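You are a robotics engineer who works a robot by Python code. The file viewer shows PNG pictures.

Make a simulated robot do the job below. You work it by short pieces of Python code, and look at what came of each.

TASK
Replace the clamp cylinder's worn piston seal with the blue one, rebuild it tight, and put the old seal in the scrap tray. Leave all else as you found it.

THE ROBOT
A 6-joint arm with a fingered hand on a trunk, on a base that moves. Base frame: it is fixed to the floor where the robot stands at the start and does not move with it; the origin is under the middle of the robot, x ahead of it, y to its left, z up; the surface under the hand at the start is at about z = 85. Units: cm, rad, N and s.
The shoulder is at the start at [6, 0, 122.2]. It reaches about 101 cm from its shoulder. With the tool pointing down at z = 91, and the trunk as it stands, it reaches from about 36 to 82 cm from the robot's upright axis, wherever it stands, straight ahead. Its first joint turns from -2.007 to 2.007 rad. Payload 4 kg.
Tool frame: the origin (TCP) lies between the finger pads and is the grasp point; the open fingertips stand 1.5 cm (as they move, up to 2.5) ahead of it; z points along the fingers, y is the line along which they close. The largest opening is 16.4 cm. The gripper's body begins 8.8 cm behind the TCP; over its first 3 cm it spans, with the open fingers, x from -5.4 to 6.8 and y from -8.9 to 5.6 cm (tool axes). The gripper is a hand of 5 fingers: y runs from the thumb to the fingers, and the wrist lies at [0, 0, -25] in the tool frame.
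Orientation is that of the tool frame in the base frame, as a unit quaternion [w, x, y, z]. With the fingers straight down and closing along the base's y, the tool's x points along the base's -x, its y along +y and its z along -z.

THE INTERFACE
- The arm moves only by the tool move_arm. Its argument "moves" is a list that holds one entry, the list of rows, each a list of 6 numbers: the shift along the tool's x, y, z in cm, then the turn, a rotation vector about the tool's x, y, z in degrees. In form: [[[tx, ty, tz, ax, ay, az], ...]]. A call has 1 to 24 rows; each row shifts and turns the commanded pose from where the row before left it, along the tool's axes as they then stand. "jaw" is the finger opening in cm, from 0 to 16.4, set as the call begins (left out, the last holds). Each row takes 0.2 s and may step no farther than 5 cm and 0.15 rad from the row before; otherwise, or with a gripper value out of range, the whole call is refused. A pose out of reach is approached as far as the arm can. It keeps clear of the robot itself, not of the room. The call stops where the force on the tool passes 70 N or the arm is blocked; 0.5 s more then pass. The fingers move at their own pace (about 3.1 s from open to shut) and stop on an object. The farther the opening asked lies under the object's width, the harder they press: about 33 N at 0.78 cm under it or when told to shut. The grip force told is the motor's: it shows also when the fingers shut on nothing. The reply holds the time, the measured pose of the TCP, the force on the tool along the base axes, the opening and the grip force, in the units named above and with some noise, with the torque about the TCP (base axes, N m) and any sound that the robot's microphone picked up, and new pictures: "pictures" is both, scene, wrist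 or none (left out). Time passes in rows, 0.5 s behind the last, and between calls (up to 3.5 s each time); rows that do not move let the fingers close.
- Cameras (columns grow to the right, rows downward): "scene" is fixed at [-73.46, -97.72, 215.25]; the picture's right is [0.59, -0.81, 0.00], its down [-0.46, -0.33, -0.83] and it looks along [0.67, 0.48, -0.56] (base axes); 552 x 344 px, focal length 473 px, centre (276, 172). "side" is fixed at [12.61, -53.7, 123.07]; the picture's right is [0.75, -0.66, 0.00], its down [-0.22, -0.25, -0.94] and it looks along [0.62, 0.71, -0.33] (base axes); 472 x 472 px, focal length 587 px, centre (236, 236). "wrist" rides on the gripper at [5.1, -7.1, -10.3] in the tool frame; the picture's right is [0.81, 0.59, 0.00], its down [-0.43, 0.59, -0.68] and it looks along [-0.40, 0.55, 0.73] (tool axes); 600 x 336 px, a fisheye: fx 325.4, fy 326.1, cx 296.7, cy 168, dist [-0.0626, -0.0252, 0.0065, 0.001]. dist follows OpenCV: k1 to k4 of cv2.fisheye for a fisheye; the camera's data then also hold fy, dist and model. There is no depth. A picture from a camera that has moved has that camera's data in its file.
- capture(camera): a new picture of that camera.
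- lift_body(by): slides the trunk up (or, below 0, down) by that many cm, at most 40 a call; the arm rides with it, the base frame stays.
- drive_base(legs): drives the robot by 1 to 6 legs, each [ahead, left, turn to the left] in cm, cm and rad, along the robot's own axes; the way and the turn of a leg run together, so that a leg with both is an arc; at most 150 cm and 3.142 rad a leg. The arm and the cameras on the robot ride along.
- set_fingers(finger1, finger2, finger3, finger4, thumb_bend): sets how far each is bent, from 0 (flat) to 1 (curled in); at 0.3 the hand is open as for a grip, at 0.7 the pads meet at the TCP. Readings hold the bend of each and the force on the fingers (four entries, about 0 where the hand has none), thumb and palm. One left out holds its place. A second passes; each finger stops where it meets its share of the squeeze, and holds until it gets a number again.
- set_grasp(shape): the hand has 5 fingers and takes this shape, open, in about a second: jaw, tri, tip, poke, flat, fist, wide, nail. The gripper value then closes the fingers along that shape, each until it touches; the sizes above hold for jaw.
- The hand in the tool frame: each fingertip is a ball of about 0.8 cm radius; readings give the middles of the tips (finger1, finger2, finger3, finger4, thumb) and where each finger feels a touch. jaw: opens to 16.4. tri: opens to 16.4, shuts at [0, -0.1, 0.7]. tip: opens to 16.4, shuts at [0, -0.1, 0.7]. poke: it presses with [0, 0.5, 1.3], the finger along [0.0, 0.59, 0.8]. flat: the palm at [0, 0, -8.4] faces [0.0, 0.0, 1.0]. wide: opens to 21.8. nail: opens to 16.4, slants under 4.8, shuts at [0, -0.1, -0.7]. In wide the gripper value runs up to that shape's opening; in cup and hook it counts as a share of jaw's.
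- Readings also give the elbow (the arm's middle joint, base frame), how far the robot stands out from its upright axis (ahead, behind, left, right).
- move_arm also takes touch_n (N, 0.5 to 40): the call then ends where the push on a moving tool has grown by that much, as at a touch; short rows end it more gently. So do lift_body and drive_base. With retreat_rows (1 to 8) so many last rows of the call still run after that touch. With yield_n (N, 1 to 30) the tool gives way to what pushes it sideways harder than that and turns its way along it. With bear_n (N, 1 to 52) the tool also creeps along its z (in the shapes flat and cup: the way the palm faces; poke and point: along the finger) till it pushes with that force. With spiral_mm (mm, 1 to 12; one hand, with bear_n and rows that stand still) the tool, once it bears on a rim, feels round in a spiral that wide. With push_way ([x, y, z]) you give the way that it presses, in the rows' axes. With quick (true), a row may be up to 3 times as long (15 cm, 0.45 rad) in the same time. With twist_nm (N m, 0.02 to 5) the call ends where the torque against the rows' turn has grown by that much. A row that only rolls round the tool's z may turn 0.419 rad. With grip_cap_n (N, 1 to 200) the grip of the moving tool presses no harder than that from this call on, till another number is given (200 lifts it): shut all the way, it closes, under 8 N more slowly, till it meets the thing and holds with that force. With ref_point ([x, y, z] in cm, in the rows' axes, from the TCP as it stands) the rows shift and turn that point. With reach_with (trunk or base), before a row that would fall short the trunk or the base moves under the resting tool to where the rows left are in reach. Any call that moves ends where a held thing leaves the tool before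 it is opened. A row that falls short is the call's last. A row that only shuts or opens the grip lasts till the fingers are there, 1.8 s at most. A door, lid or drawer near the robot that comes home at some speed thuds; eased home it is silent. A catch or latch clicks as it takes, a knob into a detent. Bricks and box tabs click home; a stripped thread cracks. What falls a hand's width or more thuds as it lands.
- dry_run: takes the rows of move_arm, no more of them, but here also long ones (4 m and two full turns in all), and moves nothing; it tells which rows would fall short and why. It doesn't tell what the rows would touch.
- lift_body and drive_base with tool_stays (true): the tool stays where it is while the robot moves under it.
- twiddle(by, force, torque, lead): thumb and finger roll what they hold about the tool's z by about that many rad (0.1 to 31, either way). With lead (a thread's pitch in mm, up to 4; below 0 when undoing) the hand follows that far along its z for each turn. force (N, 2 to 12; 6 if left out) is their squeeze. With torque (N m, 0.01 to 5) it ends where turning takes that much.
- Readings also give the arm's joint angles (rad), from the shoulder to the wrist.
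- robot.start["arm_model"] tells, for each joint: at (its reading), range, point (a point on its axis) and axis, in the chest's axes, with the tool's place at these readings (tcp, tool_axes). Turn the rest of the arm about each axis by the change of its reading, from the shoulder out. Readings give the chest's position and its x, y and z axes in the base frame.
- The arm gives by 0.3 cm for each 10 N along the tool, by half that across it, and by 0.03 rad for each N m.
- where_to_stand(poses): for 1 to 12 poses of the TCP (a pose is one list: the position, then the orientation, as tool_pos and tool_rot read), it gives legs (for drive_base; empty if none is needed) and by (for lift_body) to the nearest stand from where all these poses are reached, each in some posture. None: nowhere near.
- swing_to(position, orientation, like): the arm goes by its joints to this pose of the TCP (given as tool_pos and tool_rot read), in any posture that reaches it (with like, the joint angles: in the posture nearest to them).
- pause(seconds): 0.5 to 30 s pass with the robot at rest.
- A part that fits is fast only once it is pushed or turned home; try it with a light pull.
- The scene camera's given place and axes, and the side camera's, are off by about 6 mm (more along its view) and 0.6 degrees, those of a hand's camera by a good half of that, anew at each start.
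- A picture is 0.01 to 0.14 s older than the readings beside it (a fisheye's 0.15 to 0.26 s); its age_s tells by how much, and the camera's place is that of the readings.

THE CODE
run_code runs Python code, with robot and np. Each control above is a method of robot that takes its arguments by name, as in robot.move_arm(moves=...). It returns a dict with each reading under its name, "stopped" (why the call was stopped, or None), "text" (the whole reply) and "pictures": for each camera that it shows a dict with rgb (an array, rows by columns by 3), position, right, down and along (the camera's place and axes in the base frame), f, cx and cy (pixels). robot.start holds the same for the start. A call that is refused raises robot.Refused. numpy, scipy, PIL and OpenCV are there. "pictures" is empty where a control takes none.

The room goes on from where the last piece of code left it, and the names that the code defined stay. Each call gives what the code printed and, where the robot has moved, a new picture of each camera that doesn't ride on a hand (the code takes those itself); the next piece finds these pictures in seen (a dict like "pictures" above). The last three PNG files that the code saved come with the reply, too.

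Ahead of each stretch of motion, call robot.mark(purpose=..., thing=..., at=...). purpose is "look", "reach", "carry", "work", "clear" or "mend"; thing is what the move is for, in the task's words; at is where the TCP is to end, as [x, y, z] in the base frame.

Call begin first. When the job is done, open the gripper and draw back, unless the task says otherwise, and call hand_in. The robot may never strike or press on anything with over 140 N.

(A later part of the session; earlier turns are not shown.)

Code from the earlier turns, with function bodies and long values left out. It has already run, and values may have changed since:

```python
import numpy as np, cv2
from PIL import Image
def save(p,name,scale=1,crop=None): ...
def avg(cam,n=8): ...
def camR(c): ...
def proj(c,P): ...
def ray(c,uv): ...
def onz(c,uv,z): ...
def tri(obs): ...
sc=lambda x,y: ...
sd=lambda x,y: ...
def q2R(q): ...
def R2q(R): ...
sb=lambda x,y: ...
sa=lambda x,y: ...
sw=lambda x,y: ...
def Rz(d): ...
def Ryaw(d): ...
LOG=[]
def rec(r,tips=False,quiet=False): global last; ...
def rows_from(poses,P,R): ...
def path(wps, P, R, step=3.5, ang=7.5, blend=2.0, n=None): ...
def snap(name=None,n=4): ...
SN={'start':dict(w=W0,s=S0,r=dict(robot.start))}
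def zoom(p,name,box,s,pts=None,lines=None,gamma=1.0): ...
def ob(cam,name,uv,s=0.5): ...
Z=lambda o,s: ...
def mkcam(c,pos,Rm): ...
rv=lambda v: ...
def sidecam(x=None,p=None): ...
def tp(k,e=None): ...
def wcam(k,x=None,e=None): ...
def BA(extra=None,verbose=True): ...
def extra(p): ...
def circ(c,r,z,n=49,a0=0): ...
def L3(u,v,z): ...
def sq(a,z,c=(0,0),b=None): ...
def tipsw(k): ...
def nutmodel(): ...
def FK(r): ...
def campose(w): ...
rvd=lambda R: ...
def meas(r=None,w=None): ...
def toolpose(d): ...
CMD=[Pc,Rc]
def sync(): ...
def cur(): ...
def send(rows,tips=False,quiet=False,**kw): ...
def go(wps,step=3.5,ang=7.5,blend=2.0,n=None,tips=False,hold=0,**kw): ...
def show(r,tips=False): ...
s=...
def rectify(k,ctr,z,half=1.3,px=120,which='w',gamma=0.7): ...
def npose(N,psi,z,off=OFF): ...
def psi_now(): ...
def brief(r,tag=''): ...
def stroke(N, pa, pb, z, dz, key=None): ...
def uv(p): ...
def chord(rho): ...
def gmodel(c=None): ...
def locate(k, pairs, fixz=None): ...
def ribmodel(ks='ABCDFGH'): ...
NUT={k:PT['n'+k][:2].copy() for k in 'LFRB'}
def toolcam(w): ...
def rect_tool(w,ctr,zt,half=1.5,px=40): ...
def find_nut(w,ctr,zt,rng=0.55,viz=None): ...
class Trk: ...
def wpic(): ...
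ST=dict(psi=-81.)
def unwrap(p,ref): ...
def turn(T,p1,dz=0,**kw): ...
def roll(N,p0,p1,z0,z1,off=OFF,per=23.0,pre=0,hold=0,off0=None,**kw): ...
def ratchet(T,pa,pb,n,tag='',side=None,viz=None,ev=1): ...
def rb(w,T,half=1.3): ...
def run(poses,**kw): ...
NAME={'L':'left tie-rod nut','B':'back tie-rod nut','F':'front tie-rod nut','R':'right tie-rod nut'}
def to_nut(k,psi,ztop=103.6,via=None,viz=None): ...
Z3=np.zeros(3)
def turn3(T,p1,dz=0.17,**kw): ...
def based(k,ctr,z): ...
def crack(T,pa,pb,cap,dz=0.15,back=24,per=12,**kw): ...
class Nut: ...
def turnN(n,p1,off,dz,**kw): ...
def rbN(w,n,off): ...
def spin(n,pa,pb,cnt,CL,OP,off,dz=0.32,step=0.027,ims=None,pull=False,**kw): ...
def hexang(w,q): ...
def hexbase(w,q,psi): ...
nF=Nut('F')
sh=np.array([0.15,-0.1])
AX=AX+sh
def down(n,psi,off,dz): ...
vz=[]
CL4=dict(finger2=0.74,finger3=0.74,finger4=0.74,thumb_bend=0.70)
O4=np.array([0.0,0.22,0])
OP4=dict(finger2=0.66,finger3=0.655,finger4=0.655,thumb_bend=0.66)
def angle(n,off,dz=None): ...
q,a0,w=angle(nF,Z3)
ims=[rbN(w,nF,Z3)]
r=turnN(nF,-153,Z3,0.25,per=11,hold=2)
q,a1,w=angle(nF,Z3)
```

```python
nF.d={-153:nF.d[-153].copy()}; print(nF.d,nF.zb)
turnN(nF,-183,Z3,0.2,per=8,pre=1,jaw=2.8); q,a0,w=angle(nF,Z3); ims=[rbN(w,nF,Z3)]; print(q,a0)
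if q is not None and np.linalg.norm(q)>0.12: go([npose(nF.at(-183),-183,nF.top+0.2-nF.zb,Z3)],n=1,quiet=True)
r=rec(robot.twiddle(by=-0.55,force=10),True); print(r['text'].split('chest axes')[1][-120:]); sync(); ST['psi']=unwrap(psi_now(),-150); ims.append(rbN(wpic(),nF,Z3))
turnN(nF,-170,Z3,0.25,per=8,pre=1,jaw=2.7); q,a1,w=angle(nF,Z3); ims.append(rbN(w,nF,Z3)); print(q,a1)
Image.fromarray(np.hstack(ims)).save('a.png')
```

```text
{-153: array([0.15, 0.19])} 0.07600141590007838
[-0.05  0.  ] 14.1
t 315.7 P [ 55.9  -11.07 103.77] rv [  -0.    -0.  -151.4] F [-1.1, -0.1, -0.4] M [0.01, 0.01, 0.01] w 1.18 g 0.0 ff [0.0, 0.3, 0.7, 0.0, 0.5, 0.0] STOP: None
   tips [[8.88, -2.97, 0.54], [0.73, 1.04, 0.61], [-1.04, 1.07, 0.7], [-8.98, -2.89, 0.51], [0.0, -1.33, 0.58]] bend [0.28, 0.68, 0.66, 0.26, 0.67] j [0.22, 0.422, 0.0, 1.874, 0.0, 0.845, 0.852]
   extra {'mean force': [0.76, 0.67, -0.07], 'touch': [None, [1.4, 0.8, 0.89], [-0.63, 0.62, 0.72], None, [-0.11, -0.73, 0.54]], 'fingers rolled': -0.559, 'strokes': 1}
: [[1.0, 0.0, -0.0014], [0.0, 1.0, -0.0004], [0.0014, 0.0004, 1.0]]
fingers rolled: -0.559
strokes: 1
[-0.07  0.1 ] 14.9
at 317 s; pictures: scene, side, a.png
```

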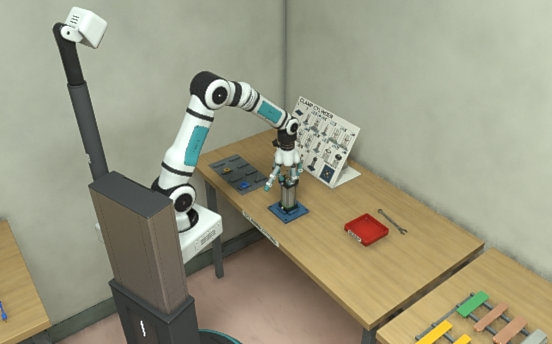

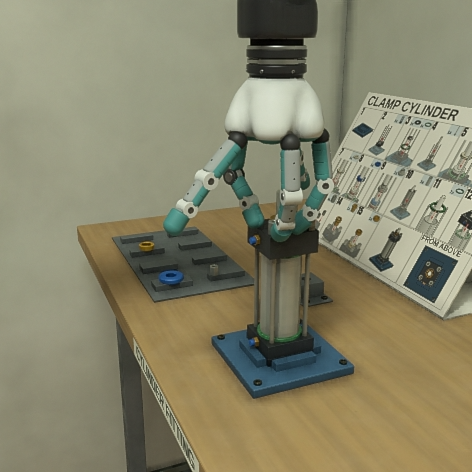

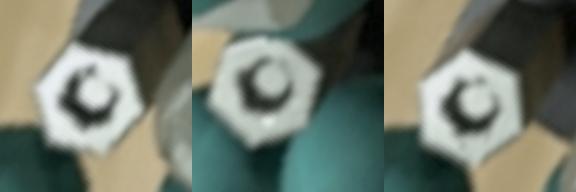

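```python
turnN(nF,-190,Z3,0.15,per=10); q,a0,w=angle(nF,Z3); ims=[rbN(w,nF,Z3)]; print(q,a0)
r=rec(robot.twiddle(by=-0.8,force=12,torque=0.5),True); print(r['text'].split('chest axes')[1][60:]); sync(); ST['psi']=unwrap(psi_now(),-150); ims.append(rbN(wpic(),nF,Z3)); s1=avg('side',1)
ims.append(cv2.resize(zoom(s1,None,(235,180,330,275),2),(192,192)))
Image.fromarray(np.hstack(ims)).save('a.png')
```

```text
[0.13 0.05] 14.9
t 325.4 P [ 55.63 -10.93 103.92] rv [  -0.3     0.45 -144.25] F [-0.7, 0.3, -0.2] M [-0.01, 0.03, -0.02] w 0.7 g 0.0 ff [0.1, 0.7, 0.1, 0.0, 0.3, 0.1] STOP: None
   tips [[9.31, -2.94, 0.28], [0.72, 0.82, 0.62], [-1.04, 1.05, 0.77], [-9.35, -2.92, 0.36], [-0.05, -0.99, 0.6]] bend [0.24, 0.69, 0.66, 0.23, 0.68] j [0.22, 0.419, 0.0, 1.874, 0.005, 0.85, 0.723]
   extra {'mean force': [0.87, 0.66, 0.55], 'touch': [None, [1.05, 0.76, 0.81], None, None, [-0.11, -0.62, 0.59]], 'fingers rolled': -0.803, 'strokes': 1}
, 1.0]]
fingers rolled: -0.803
strokes: 1
at 325 s; pictures: scene, side, a.png
```

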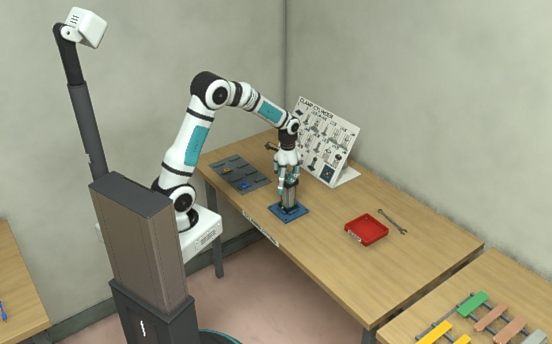

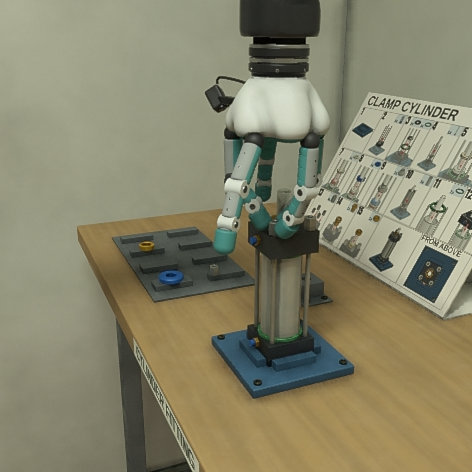

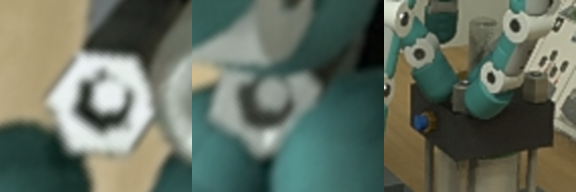

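```python
turnN(nF,-170,Z3,0.2,per=9,pre=1,jaw=2.7); q,a1,w=angle(nF,Z3); print(q,a1)
Image.fromarray(np.hstack([rbN(w,nF,Z3),cv2.resize(zoom(SN['h1']['w'],None,(15,75,100,145),4),(233,192))])).save('a.png')
c=wcam('h1'); a,b=onz(c,(70/2.5,235/2.5),85.4),onz(c,(208/2.5,319/2.5),85.4); print(a,b,np.linalg.norm(a-b))
Image.fromarray(rectify('h1',(a+b)/2,85.4,10,40,gamma=.8)).save('b.png')
```

```text
[ 0.   -0.07] 20.8
[ 73.36 -55.85  85.4 ] [ 80.02 -42.6   85.4 ] 14.827813804410791
at 327 s; pictures: scene, side, a.png, b.png
```

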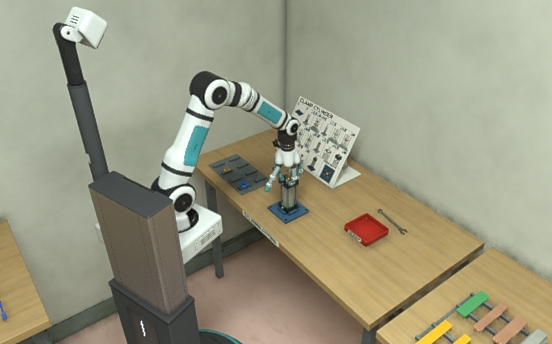

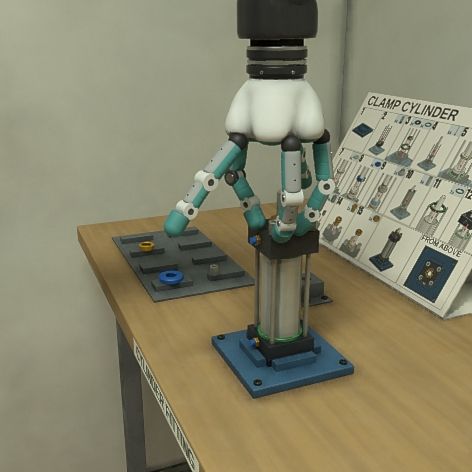

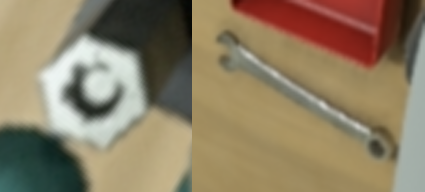

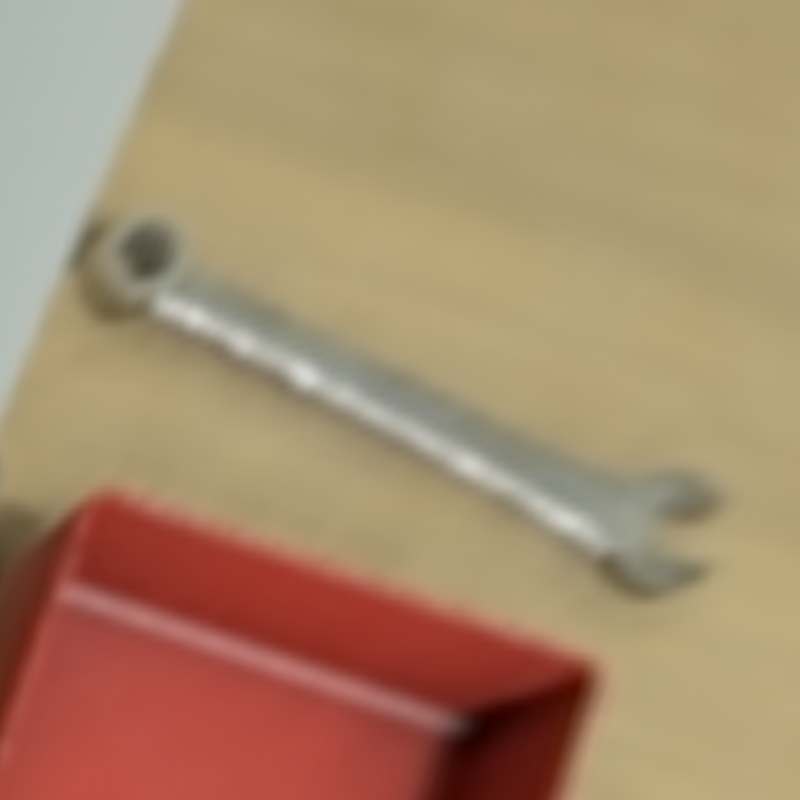

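```python
bend_of=lambda rho:float(0.655+(1.8-rho)/21.0)
FANG={'finger1':342,'finger2':54,'finger3':126,'finger4':198,'thumb_bend':270}
def contact_rho(c,f,dist):
    u=np.array([np.cos(np.radians(FANG[f])),np.sin(np.radians(FANG[f]))]); al=c[:2]@u; pp=c[0]*u[1]-c[1]*u[0]; return al+np.sqrt(dist**2-pp**2)
CO=np.array([-0.25,-0.45,0]); F4=['finger2','finger3','finger4','thumb_bend']
OPo={f:bend_of(contact_rho(CO,f,1.85)) for f in F4}
CLo={f:bend_of(contact_rho(CO,f,1.2)-(0.28 if f[0]=='t' else 1.3)) for f in F4}; print(OPo,CLo)
nF.d={-170:nF.d[-170].copy()}; print(nF.d,nF.zb)
turnN(nF,-176,CO*0.5,0.5,per=8,grip_cap_n=32)
rec(robot.set_fingers(finger1=0.05,**OPo),quiet=True); rec(robot.pause(seconds=3),True)
turnN(nF,-183,CO,0.35,per=8); q,a0,w=angle(nF,CO); ims=[rbN(w,nF,Z3)]; print(q,a0)
rec(robot.set_fingers(**CLo),True); ims.append(rbN(wpic(),nF,Z3))
Image.fromarray(np.hstack(ims)).save('a.png')
```

```text
{'finger2': 0.6770024543596055, 'finger3': 0.6658076784801694, 'finger4': 0.6362727194753671, 'thumb_bend': 0.6319985581913173} {'finger2': 0.7698866481734018, 'finger3': 0.760314672930497, 'finger4': 0.7300273499812854, 'thumb_bend': 0.6767300257414024}
{-170: array([0.08, 0.17])} 0.035015053664518056
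t 332.2 P [ 55.82 -11.12 104.07] rv [   0.53   -0.35 -175.76] F [-0.6, -0.2, -0.3] M [0.0, 0.0, -0.01] w 9.8 g 0.1 ff [0.0, 0.0, 0.0, 0.1, 0.1, 0.1] STOP: None
   tips [[11.12, -3.62, -0.98], [0.9, 1.09, 0.68], [-0.99, 1.34, 0.67], [-2.12, -0.72, 0.7], [-0.02, -2.22, 0.73]] bend [0.06, 0.67, 0.66, 0.63, 0.63] j [0.223, 0.414, 0.0, 1.88, 0.0, 0.841, 1.272]
   extra {'mean force': [-0.07, -0.12, -0.01]}
[-0.12 -0.27] 19.6
t 334.0 P [ 55.63 -11.62 103.93] rv [ -0.18   0.53 177.36] F [-1.5, -3.0, 1.1] M [-0.08, 0.09, 0.05] w 9.89 g 16.4 ff [0.0, 9.8, 8.3, 6.0, 9.3, 0.1] STOP: None
   tips [[11.12, -3.62, -0.98], [0.5, 0.23, 0.18], [-0.16, 0.55, 0.21], [-1.17, -0.26, 0.71], [0.0, -1.41, 0.57]] bend [0.06, 0.73, 0.72, 0.68, 0.66] j [0.229, 0.419, 0.0, 1.874, -0.005, 0.843, 1.393]
   extra {'mean force': [-0.61, -1.72, 0.47], 'touch': [None, [0.15, 0.1, 0.93], [-0.29, 0.1, 1.07], [-0.81, -0.56, 1.41], [0.03, -1.21, 0.61]]}
at 334 s; pictures: scene, side, a.png
```

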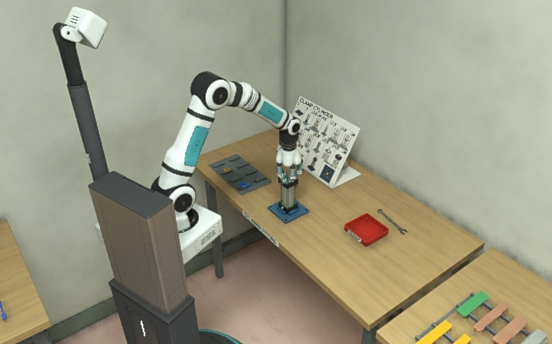

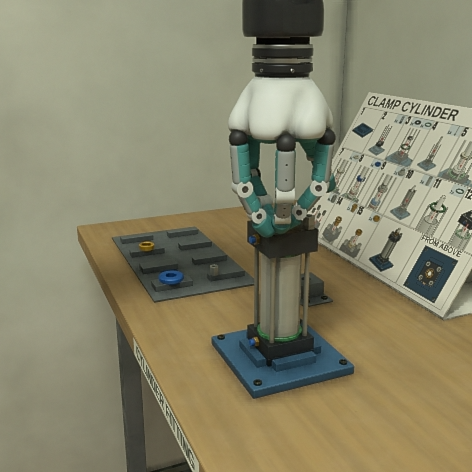

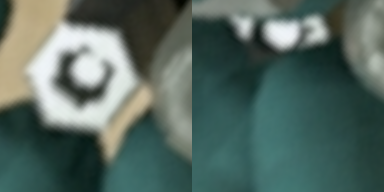

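```python
nF.d[-141]=nF.d[-183].copy(); C2=np.array([-0.1,-0.55,0])
r=turnN(nF,-141,C2,0.3,per=14.5); show(r,True); ims=[rbN(wpic(),nF,Z3)]
OPw={f:bend_of(contact_rho(CO,f,2.0)) for f in F4}
rec(robot.set_fingers(**OPw),True); q,a1,w=angle(nF,CO); ims.append(rbN(w,nF,Z3)); print(q,a1)
ims.append(cv2.resize(zoom(avg('side',1),None,(235,180,330,275),2),(192,192)))
Image.fromarray(np.hstack(ims)).save('a.png')
```

```text
t 335.1 P [ 56.03 -11.67 104.03] rv [   0.6    -0.45 -141.21] F [-0.5, -3.2, 4.5] M [-0.03, 0.0, -0.05] w 9.85 g 9.3 ff [0.0, 0.0, 0.0, 6.3, 11.0, 0.1] STOP: None
   tips [[11.12, -3.62, -0.98], [0.35, 0.12, 0.12], [-0.3, 0.36, 0.22], [-1.05, -0.28, 0.82], [0.02, -1.74, 0.56]] bend [0.06, 0.74, 0.73, 0.68, 0.64] j [0.229, 0.422, 0.0, 1.866, -0.002, 0.843, 0.667]
   extra {'touch': [None, None, None, [-0.72, -0.61, 1.28], [0.08, -1.47, 0.69]]}
t 336.4 P [ 56.02 -11.45 103.94] rv [   0.3    -0.15 -140.74] F [-0.6, 0.4, -0.5] M [0.01, -0.01, 0.01] w 9.77 g 0.0 ff [0.0, 0.0, 0.0, 0.1, 0.0, 0.0] STOP: None
   tips [[11.12, -3.62, -0.98], [0.78, 0.96, 0.74], [-1.12, 1.36, 0.69], [-2.15, -0.67, 0.81], [0.01, -2.29, 0.58]] bend [0.06, 0.67, 0.65, 0.62, 0.62] j [0.227, 0.424, 0.0, 1.868, 0.0, 0.845, 0.658]
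   extra {'mean force': [-0.52, -0.48, 1.39]}
[-0.15 -0.75] 23.3
at 336 s; pictures: scene, side, a.png
```

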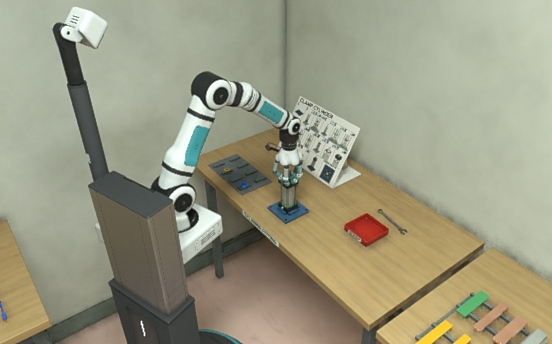

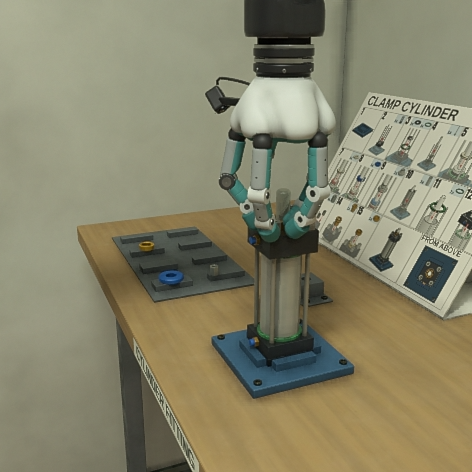

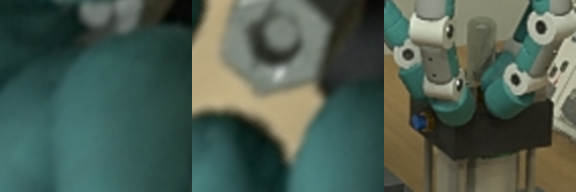

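```python
import matplotlib; matplotlib.use('Agg'); import matplotlib.pyplot as plt
A=[]
for r in LOG:
    for i,t in enumerate(r.get('touch') or []):
        if t is None: continue
        a=np.radians([342,54,126,198,270][i]); u=np.array([np.cos(a),np.sin(a),0]); l=np.array([-u[1],u[0],0]); tip=np.array(r['fingertips'][i]); dd=np.array(t)-tip
        A.append([i,tip@u,tip[2],-dd@u,dd@l,dd[2],r['finger forces'][i],r['time_s']])
A=np.array(A); fig,ax=plt.subplots(1,3,figsize=(15,4.6))
s=ax[0].scatter(A[:,3],-A[:,5],c=A[:,6],cmap='jet',vmax=14,s=14); ax[0].set_title('inward vs up; force'); ax[0].axis('equal'); ax[0].set_xlim(-.6,1); ax[0].set_ylim(-1,.6); plt.colorbar(s)
m=(np.abs(A[:,5])<0.25)&(A[:,3]>0)&(A[:,3]<1)
s=ax[1].scatter(A[m,6],np.hypot(A[m,3],A[m,4]),c=A[m,7],cmap='jet',s=14); ax[1].set_title('dist vs force; time'); plt.colorbar(s)
s=ax[2].scatter(A[m,1],A[m,2],c=np.hypot(A[m,3],A[m,4]),cmap='jet',s=14); ax[2].set_title('rho vs tip z; dist'); plt.colorbar(s)
plt.tight_layout(); plt.savefig('a.png',dpi=85)
```

```text
Traceback (most recent call last):
  File "code74", line 2, in <module>
    import matplotlib; matplotlib.use('Agg'); import matplotlib.pyplot as plt
    ^^^^^^^^^^^^^^^^^
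ModuleNotFoundError: No module named 'matplotlib'
at 336 s; pictures: none, as the robot has not moved
```

```python
A=[]
for r in LOG:
    for i,t in enumerate(r.get('touch') or []):
        if t is None: continue
        a=np.radians([342,54,126,198,270][i]); u=np.array([np.cos(a),np.sin(a),0]); l=np.array([-u[1],u[0],0]); tip=np.array(r['fingertips'][i]); dd=np.array(t)-tip
        A.append([i,tip@u,tip[2],-dd@u,dd@l,dd[2],r['finger forces'][i],r['time_s']])
A=np.array(A)
def scat(x,y,c,xl,yl,cl,title,n=450):
    im=np.full((n,n,3),255,np.uint8); f=lambda a,b:(int((a-xl[0])/(xl[1]-xl[0])*n),int(n-(b-yl[0])/(yl[1]-yl[0])*n))
    for t in np.linspace(*xl,5): cv2.line(im,f(t,yl[0]),f(t,yl[1]),(220,)*3); cv2.putText(im,'%.1f'%t,(f(t,0)[0],n-4),0,.4,(0,0,0))
    for t in np.linspace(*yl,5): cv2.line(im,f(xl[0],t),f(xl[1],t),(220,)*3); cv2.putText(im,'%.1f'%t,(2,f(0,t)[1]),0,.4,(0,0,0))
    col=cv2.applyColorMap(np.uint8(np.clip((c-cl[0])/(cl[1]-cl[0]),0,1)*255)[:,None],cv2.COLORMAP_JET)[:,0,::-1]
    for a,b,k in zip(x,y,col): cv2.circle(im,f(a,b),3,tuple(int(v) for v in k),-1)
    cv2.putText(im,title,(40,14),0,.45,(0,0,0)); return im
m=(np.abs(A[:,5])<0.25)&(A[:,3]>0)&(A[:,3]<1); D=np.hypot(A[m,3],A[m,4])
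Image.fromarray(np.hstack([scat(A[:,3],-A[:,5],A[:,6],(-.6,1),(-1,.6),(0,14),'inward/up, force'),scat(A[m,6],D,A[m,7],(0,16),(0,1),(0,340),'force/dist, time'),scat(A[m,1],A[m,2],D,(0.4,2.4),(0.2,1.4),(.2,.8),'rho/tip z, dist')])).save('a.png')
```

```text
at 336 s; pictures: a.png
```

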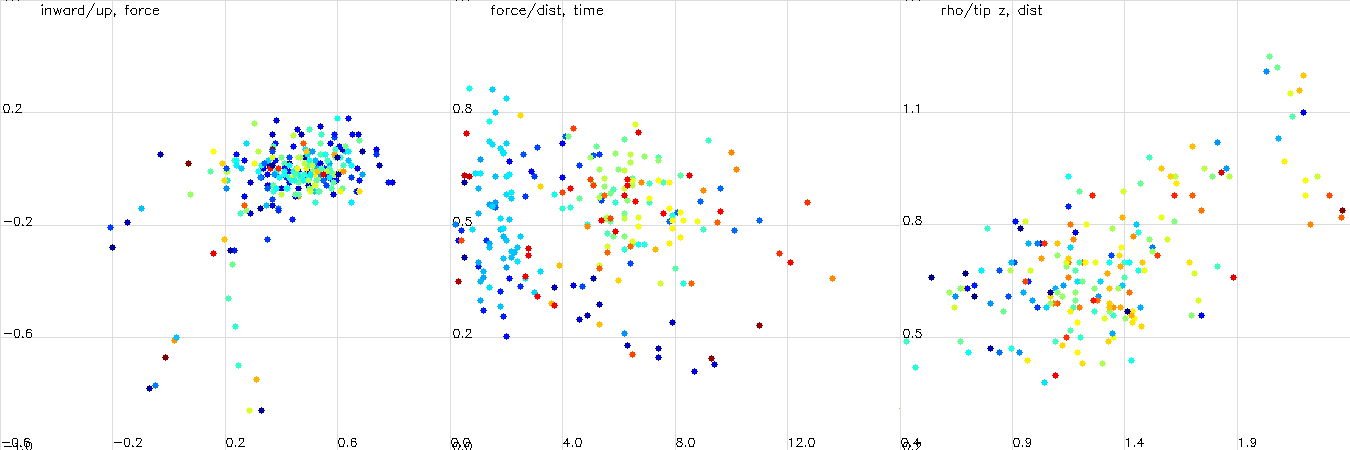

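```python
def stroke3(n,pa,pb,cap,ims=None,dz=0.2,per=21,still=2,jo=2.55,**kw):
    if abs(ST['psi']-pa)>1: turnN(n,pa,Z3,dz+0.1,pre=1,jaw=jo,per=20)
    q,a0,w=angle(n,Z3)
    if ims is not None: ims.append(rbN(w,n,Z3))
    P,R=cur(); Pn,Rn=npose(n.at(pa),pa,n.top+dz-n.zb,Z3)
    r0=send(rows_from([(Pn,Rn)],P,R)+[[0]*6]*(still-1),jaw=0,grip_cap_n=cap,quiet=True)
    n.d[int(round(pb))]=n.at(pa)-n.xy
    r=turnN(n,pb,Z3,dz,per=per,**kw); T=np.array(r['fingertips']); lag=[int(np.degrees(np.arctan2(T[i,1],T[i,0]))-a) for i,a in((1,54),(2,126))]
    print(n.k,'q',q,'a0',a0,'w',r0['grip_width'],r['grip_width'],'F',r['force'],'Mz',r['moment'][2],'ff',[r['finger forces'][i] for i in(1,2,4)],'lag',lag,'tipz',T[[1,2,4],2],r['stopped'] or '',{k:v for k,v in r.items() if 'sound' in k or 'hear' in k} or '')
    return r
nF.d={-170:np.array([0.08,0.1])}; ims=[]
turnN(nF,-165,Z3,0.5,per=9,jaw=2.55,hold=6)
stroke3(nF,-195,-135,15,ims)
turnN(nF,-193,Z3,0.3,pre=1,jaw=2.55,per=20); q,a1,w=angle(nF,Z3); ims.append(rbN(w,nF,Z3)); print(q,a1)
Image.fromarray(np.hstack(ims)).save('a.png')
```

```text
F q [ 0.15 -0.02] a0 23.4 w 0.66 0.57 F [-2.9, -1.6, 2.7] Mz -0.07 ff [7.7, 6.7, 9.8] lag [8, 15] tipz [0.61 0.5  0.59]  
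[ 0.08 -0.05] 22.7
at 345 s; pictures: scene, side, a.png
```

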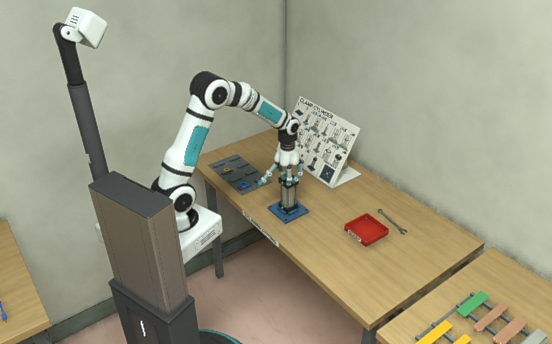

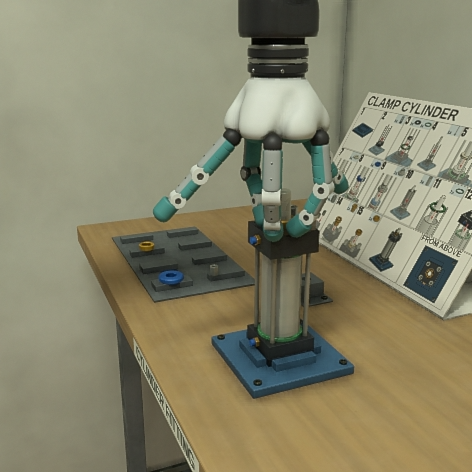

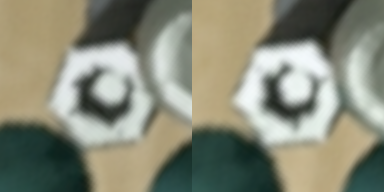

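```python
import inspect
from PIL import Image
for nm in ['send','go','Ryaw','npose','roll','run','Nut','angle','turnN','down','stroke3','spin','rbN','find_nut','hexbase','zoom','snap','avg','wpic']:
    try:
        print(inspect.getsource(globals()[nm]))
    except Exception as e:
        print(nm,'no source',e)
a=robot.capture(camera='scene'); b=robot.capture(camera='side'); c=robot.capture(camera='wrist')
def pic(r,k):
    return r['pictures'][k] if 'pictures' in r else r
Image.fromarray(pic(a,'scene')['rgb']).resize((1104,688),Image.LANCZOS).save('a.png')
Image.fromarray(pic(b,'side')['rgb']).resize((944,944),Image.LANCZOS).save('b.png')
Image.fromarray(pic(c,'wrist')['rgb']).resize((1200,672),Image.LANCZOS).save('c.png')
```

```text
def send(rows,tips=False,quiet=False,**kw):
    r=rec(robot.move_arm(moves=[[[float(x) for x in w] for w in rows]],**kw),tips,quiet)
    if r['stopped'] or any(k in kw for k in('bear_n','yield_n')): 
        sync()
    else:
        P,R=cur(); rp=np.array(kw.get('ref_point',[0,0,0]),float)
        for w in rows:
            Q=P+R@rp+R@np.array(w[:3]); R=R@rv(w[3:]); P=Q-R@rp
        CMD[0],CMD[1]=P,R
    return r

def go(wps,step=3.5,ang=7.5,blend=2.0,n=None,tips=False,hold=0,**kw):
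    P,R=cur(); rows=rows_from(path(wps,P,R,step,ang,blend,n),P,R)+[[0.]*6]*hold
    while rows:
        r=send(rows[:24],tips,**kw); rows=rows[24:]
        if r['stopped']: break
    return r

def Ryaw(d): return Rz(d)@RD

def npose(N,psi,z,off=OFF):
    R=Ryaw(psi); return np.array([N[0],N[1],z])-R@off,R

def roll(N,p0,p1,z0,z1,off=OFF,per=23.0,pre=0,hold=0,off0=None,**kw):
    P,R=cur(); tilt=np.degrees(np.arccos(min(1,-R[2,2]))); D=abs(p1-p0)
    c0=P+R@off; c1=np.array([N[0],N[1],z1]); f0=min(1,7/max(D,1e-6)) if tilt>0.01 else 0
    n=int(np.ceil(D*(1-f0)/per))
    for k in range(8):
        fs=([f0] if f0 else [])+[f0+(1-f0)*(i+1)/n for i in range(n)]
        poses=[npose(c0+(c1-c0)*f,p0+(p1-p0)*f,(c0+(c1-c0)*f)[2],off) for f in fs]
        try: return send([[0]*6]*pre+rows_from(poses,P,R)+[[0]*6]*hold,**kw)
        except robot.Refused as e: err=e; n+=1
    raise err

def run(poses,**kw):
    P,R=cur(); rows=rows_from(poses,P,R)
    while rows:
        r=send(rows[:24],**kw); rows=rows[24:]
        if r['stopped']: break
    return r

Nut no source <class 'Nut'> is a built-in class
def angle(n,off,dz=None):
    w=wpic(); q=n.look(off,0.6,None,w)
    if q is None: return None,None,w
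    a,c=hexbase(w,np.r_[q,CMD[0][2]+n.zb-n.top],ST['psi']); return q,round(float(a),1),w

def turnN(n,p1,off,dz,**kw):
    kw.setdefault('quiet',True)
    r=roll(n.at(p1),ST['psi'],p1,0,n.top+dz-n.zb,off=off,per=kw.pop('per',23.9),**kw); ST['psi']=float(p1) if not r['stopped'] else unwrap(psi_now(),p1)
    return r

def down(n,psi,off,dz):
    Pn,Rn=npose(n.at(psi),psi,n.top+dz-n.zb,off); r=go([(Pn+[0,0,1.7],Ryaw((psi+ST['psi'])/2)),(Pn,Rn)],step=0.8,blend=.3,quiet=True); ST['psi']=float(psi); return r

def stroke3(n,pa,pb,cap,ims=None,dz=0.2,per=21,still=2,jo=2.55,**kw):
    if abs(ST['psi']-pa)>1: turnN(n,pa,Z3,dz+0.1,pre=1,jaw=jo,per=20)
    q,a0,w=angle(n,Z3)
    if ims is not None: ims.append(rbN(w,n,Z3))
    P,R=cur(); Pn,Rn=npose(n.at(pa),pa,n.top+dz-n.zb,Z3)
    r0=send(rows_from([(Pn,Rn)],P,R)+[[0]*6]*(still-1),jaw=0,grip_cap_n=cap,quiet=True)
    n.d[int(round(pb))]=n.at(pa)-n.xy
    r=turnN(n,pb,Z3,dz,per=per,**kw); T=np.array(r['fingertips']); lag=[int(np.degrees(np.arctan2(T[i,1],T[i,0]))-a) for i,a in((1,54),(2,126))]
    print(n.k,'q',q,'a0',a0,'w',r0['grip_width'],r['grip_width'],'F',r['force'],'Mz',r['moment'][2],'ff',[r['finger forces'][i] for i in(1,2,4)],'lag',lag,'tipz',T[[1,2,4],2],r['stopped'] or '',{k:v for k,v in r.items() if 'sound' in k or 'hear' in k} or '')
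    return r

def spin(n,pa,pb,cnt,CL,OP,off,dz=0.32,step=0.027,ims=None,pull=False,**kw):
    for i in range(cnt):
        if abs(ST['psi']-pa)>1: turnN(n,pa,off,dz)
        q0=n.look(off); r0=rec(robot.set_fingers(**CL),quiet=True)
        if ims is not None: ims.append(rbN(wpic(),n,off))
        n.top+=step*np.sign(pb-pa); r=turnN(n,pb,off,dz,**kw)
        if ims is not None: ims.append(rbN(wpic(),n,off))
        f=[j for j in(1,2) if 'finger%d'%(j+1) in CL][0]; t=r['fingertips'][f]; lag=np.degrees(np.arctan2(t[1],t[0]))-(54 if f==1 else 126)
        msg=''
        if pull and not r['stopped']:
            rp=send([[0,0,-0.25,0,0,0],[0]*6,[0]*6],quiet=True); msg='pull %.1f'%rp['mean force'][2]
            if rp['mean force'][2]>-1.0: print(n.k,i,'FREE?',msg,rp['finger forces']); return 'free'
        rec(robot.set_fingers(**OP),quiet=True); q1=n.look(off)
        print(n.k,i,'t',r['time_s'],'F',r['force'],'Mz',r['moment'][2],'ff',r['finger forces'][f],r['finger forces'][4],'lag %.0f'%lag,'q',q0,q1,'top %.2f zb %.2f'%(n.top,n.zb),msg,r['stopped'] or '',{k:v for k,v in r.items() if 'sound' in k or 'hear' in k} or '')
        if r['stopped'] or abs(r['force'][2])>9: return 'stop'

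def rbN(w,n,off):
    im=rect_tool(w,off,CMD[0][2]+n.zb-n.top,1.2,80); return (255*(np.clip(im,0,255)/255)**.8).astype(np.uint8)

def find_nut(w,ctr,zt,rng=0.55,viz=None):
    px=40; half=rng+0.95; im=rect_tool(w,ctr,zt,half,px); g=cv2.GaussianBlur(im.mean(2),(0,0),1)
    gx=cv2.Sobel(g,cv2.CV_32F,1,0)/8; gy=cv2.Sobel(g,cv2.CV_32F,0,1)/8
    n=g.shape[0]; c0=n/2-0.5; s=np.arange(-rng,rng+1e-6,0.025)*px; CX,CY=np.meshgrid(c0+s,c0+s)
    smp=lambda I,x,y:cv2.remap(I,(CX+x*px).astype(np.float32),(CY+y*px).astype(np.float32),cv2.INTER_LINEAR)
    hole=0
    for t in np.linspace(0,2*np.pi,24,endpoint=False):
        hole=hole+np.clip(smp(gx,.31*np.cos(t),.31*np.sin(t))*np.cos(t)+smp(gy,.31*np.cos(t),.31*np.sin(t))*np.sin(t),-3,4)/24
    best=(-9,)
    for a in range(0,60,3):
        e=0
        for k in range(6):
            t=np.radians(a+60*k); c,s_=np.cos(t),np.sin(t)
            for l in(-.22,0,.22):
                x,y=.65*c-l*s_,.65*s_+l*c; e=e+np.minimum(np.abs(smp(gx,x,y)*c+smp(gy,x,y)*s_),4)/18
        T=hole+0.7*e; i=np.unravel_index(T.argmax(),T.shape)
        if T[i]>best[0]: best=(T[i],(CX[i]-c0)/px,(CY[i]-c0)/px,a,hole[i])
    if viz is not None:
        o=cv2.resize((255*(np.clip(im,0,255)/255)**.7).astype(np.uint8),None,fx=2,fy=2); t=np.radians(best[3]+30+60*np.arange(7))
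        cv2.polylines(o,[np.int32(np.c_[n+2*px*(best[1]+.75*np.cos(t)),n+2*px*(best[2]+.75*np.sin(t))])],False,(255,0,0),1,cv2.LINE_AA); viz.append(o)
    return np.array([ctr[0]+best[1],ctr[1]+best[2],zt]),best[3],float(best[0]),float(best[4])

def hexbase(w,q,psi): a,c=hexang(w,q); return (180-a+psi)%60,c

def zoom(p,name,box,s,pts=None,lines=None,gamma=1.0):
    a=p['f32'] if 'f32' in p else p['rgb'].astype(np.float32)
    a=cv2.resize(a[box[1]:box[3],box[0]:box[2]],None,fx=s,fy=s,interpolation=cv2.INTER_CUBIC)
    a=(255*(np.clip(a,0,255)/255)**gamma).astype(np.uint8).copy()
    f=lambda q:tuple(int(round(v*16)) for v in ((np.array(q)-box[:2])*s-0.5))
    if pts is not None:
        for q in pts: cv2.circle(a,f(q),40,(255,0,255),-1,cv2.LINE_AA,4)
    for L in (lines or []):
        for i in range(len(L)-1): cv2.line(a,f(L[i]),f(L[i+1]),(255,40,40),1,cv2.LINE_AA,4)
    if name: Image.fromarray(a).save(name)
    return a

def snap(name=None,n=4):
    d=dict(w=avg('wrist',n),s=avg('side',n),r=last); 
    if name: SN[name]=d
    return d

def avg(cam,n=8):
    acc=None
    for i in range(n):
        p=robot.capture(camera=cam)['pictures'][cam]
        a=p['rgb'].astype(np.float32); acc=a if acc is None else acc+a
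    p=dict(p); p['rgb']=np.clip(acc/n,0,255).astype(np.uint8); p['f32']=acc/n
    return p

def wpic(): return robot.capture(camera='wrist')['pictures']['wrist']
at 345 s; pictures: a.png, b.png, c.png
```

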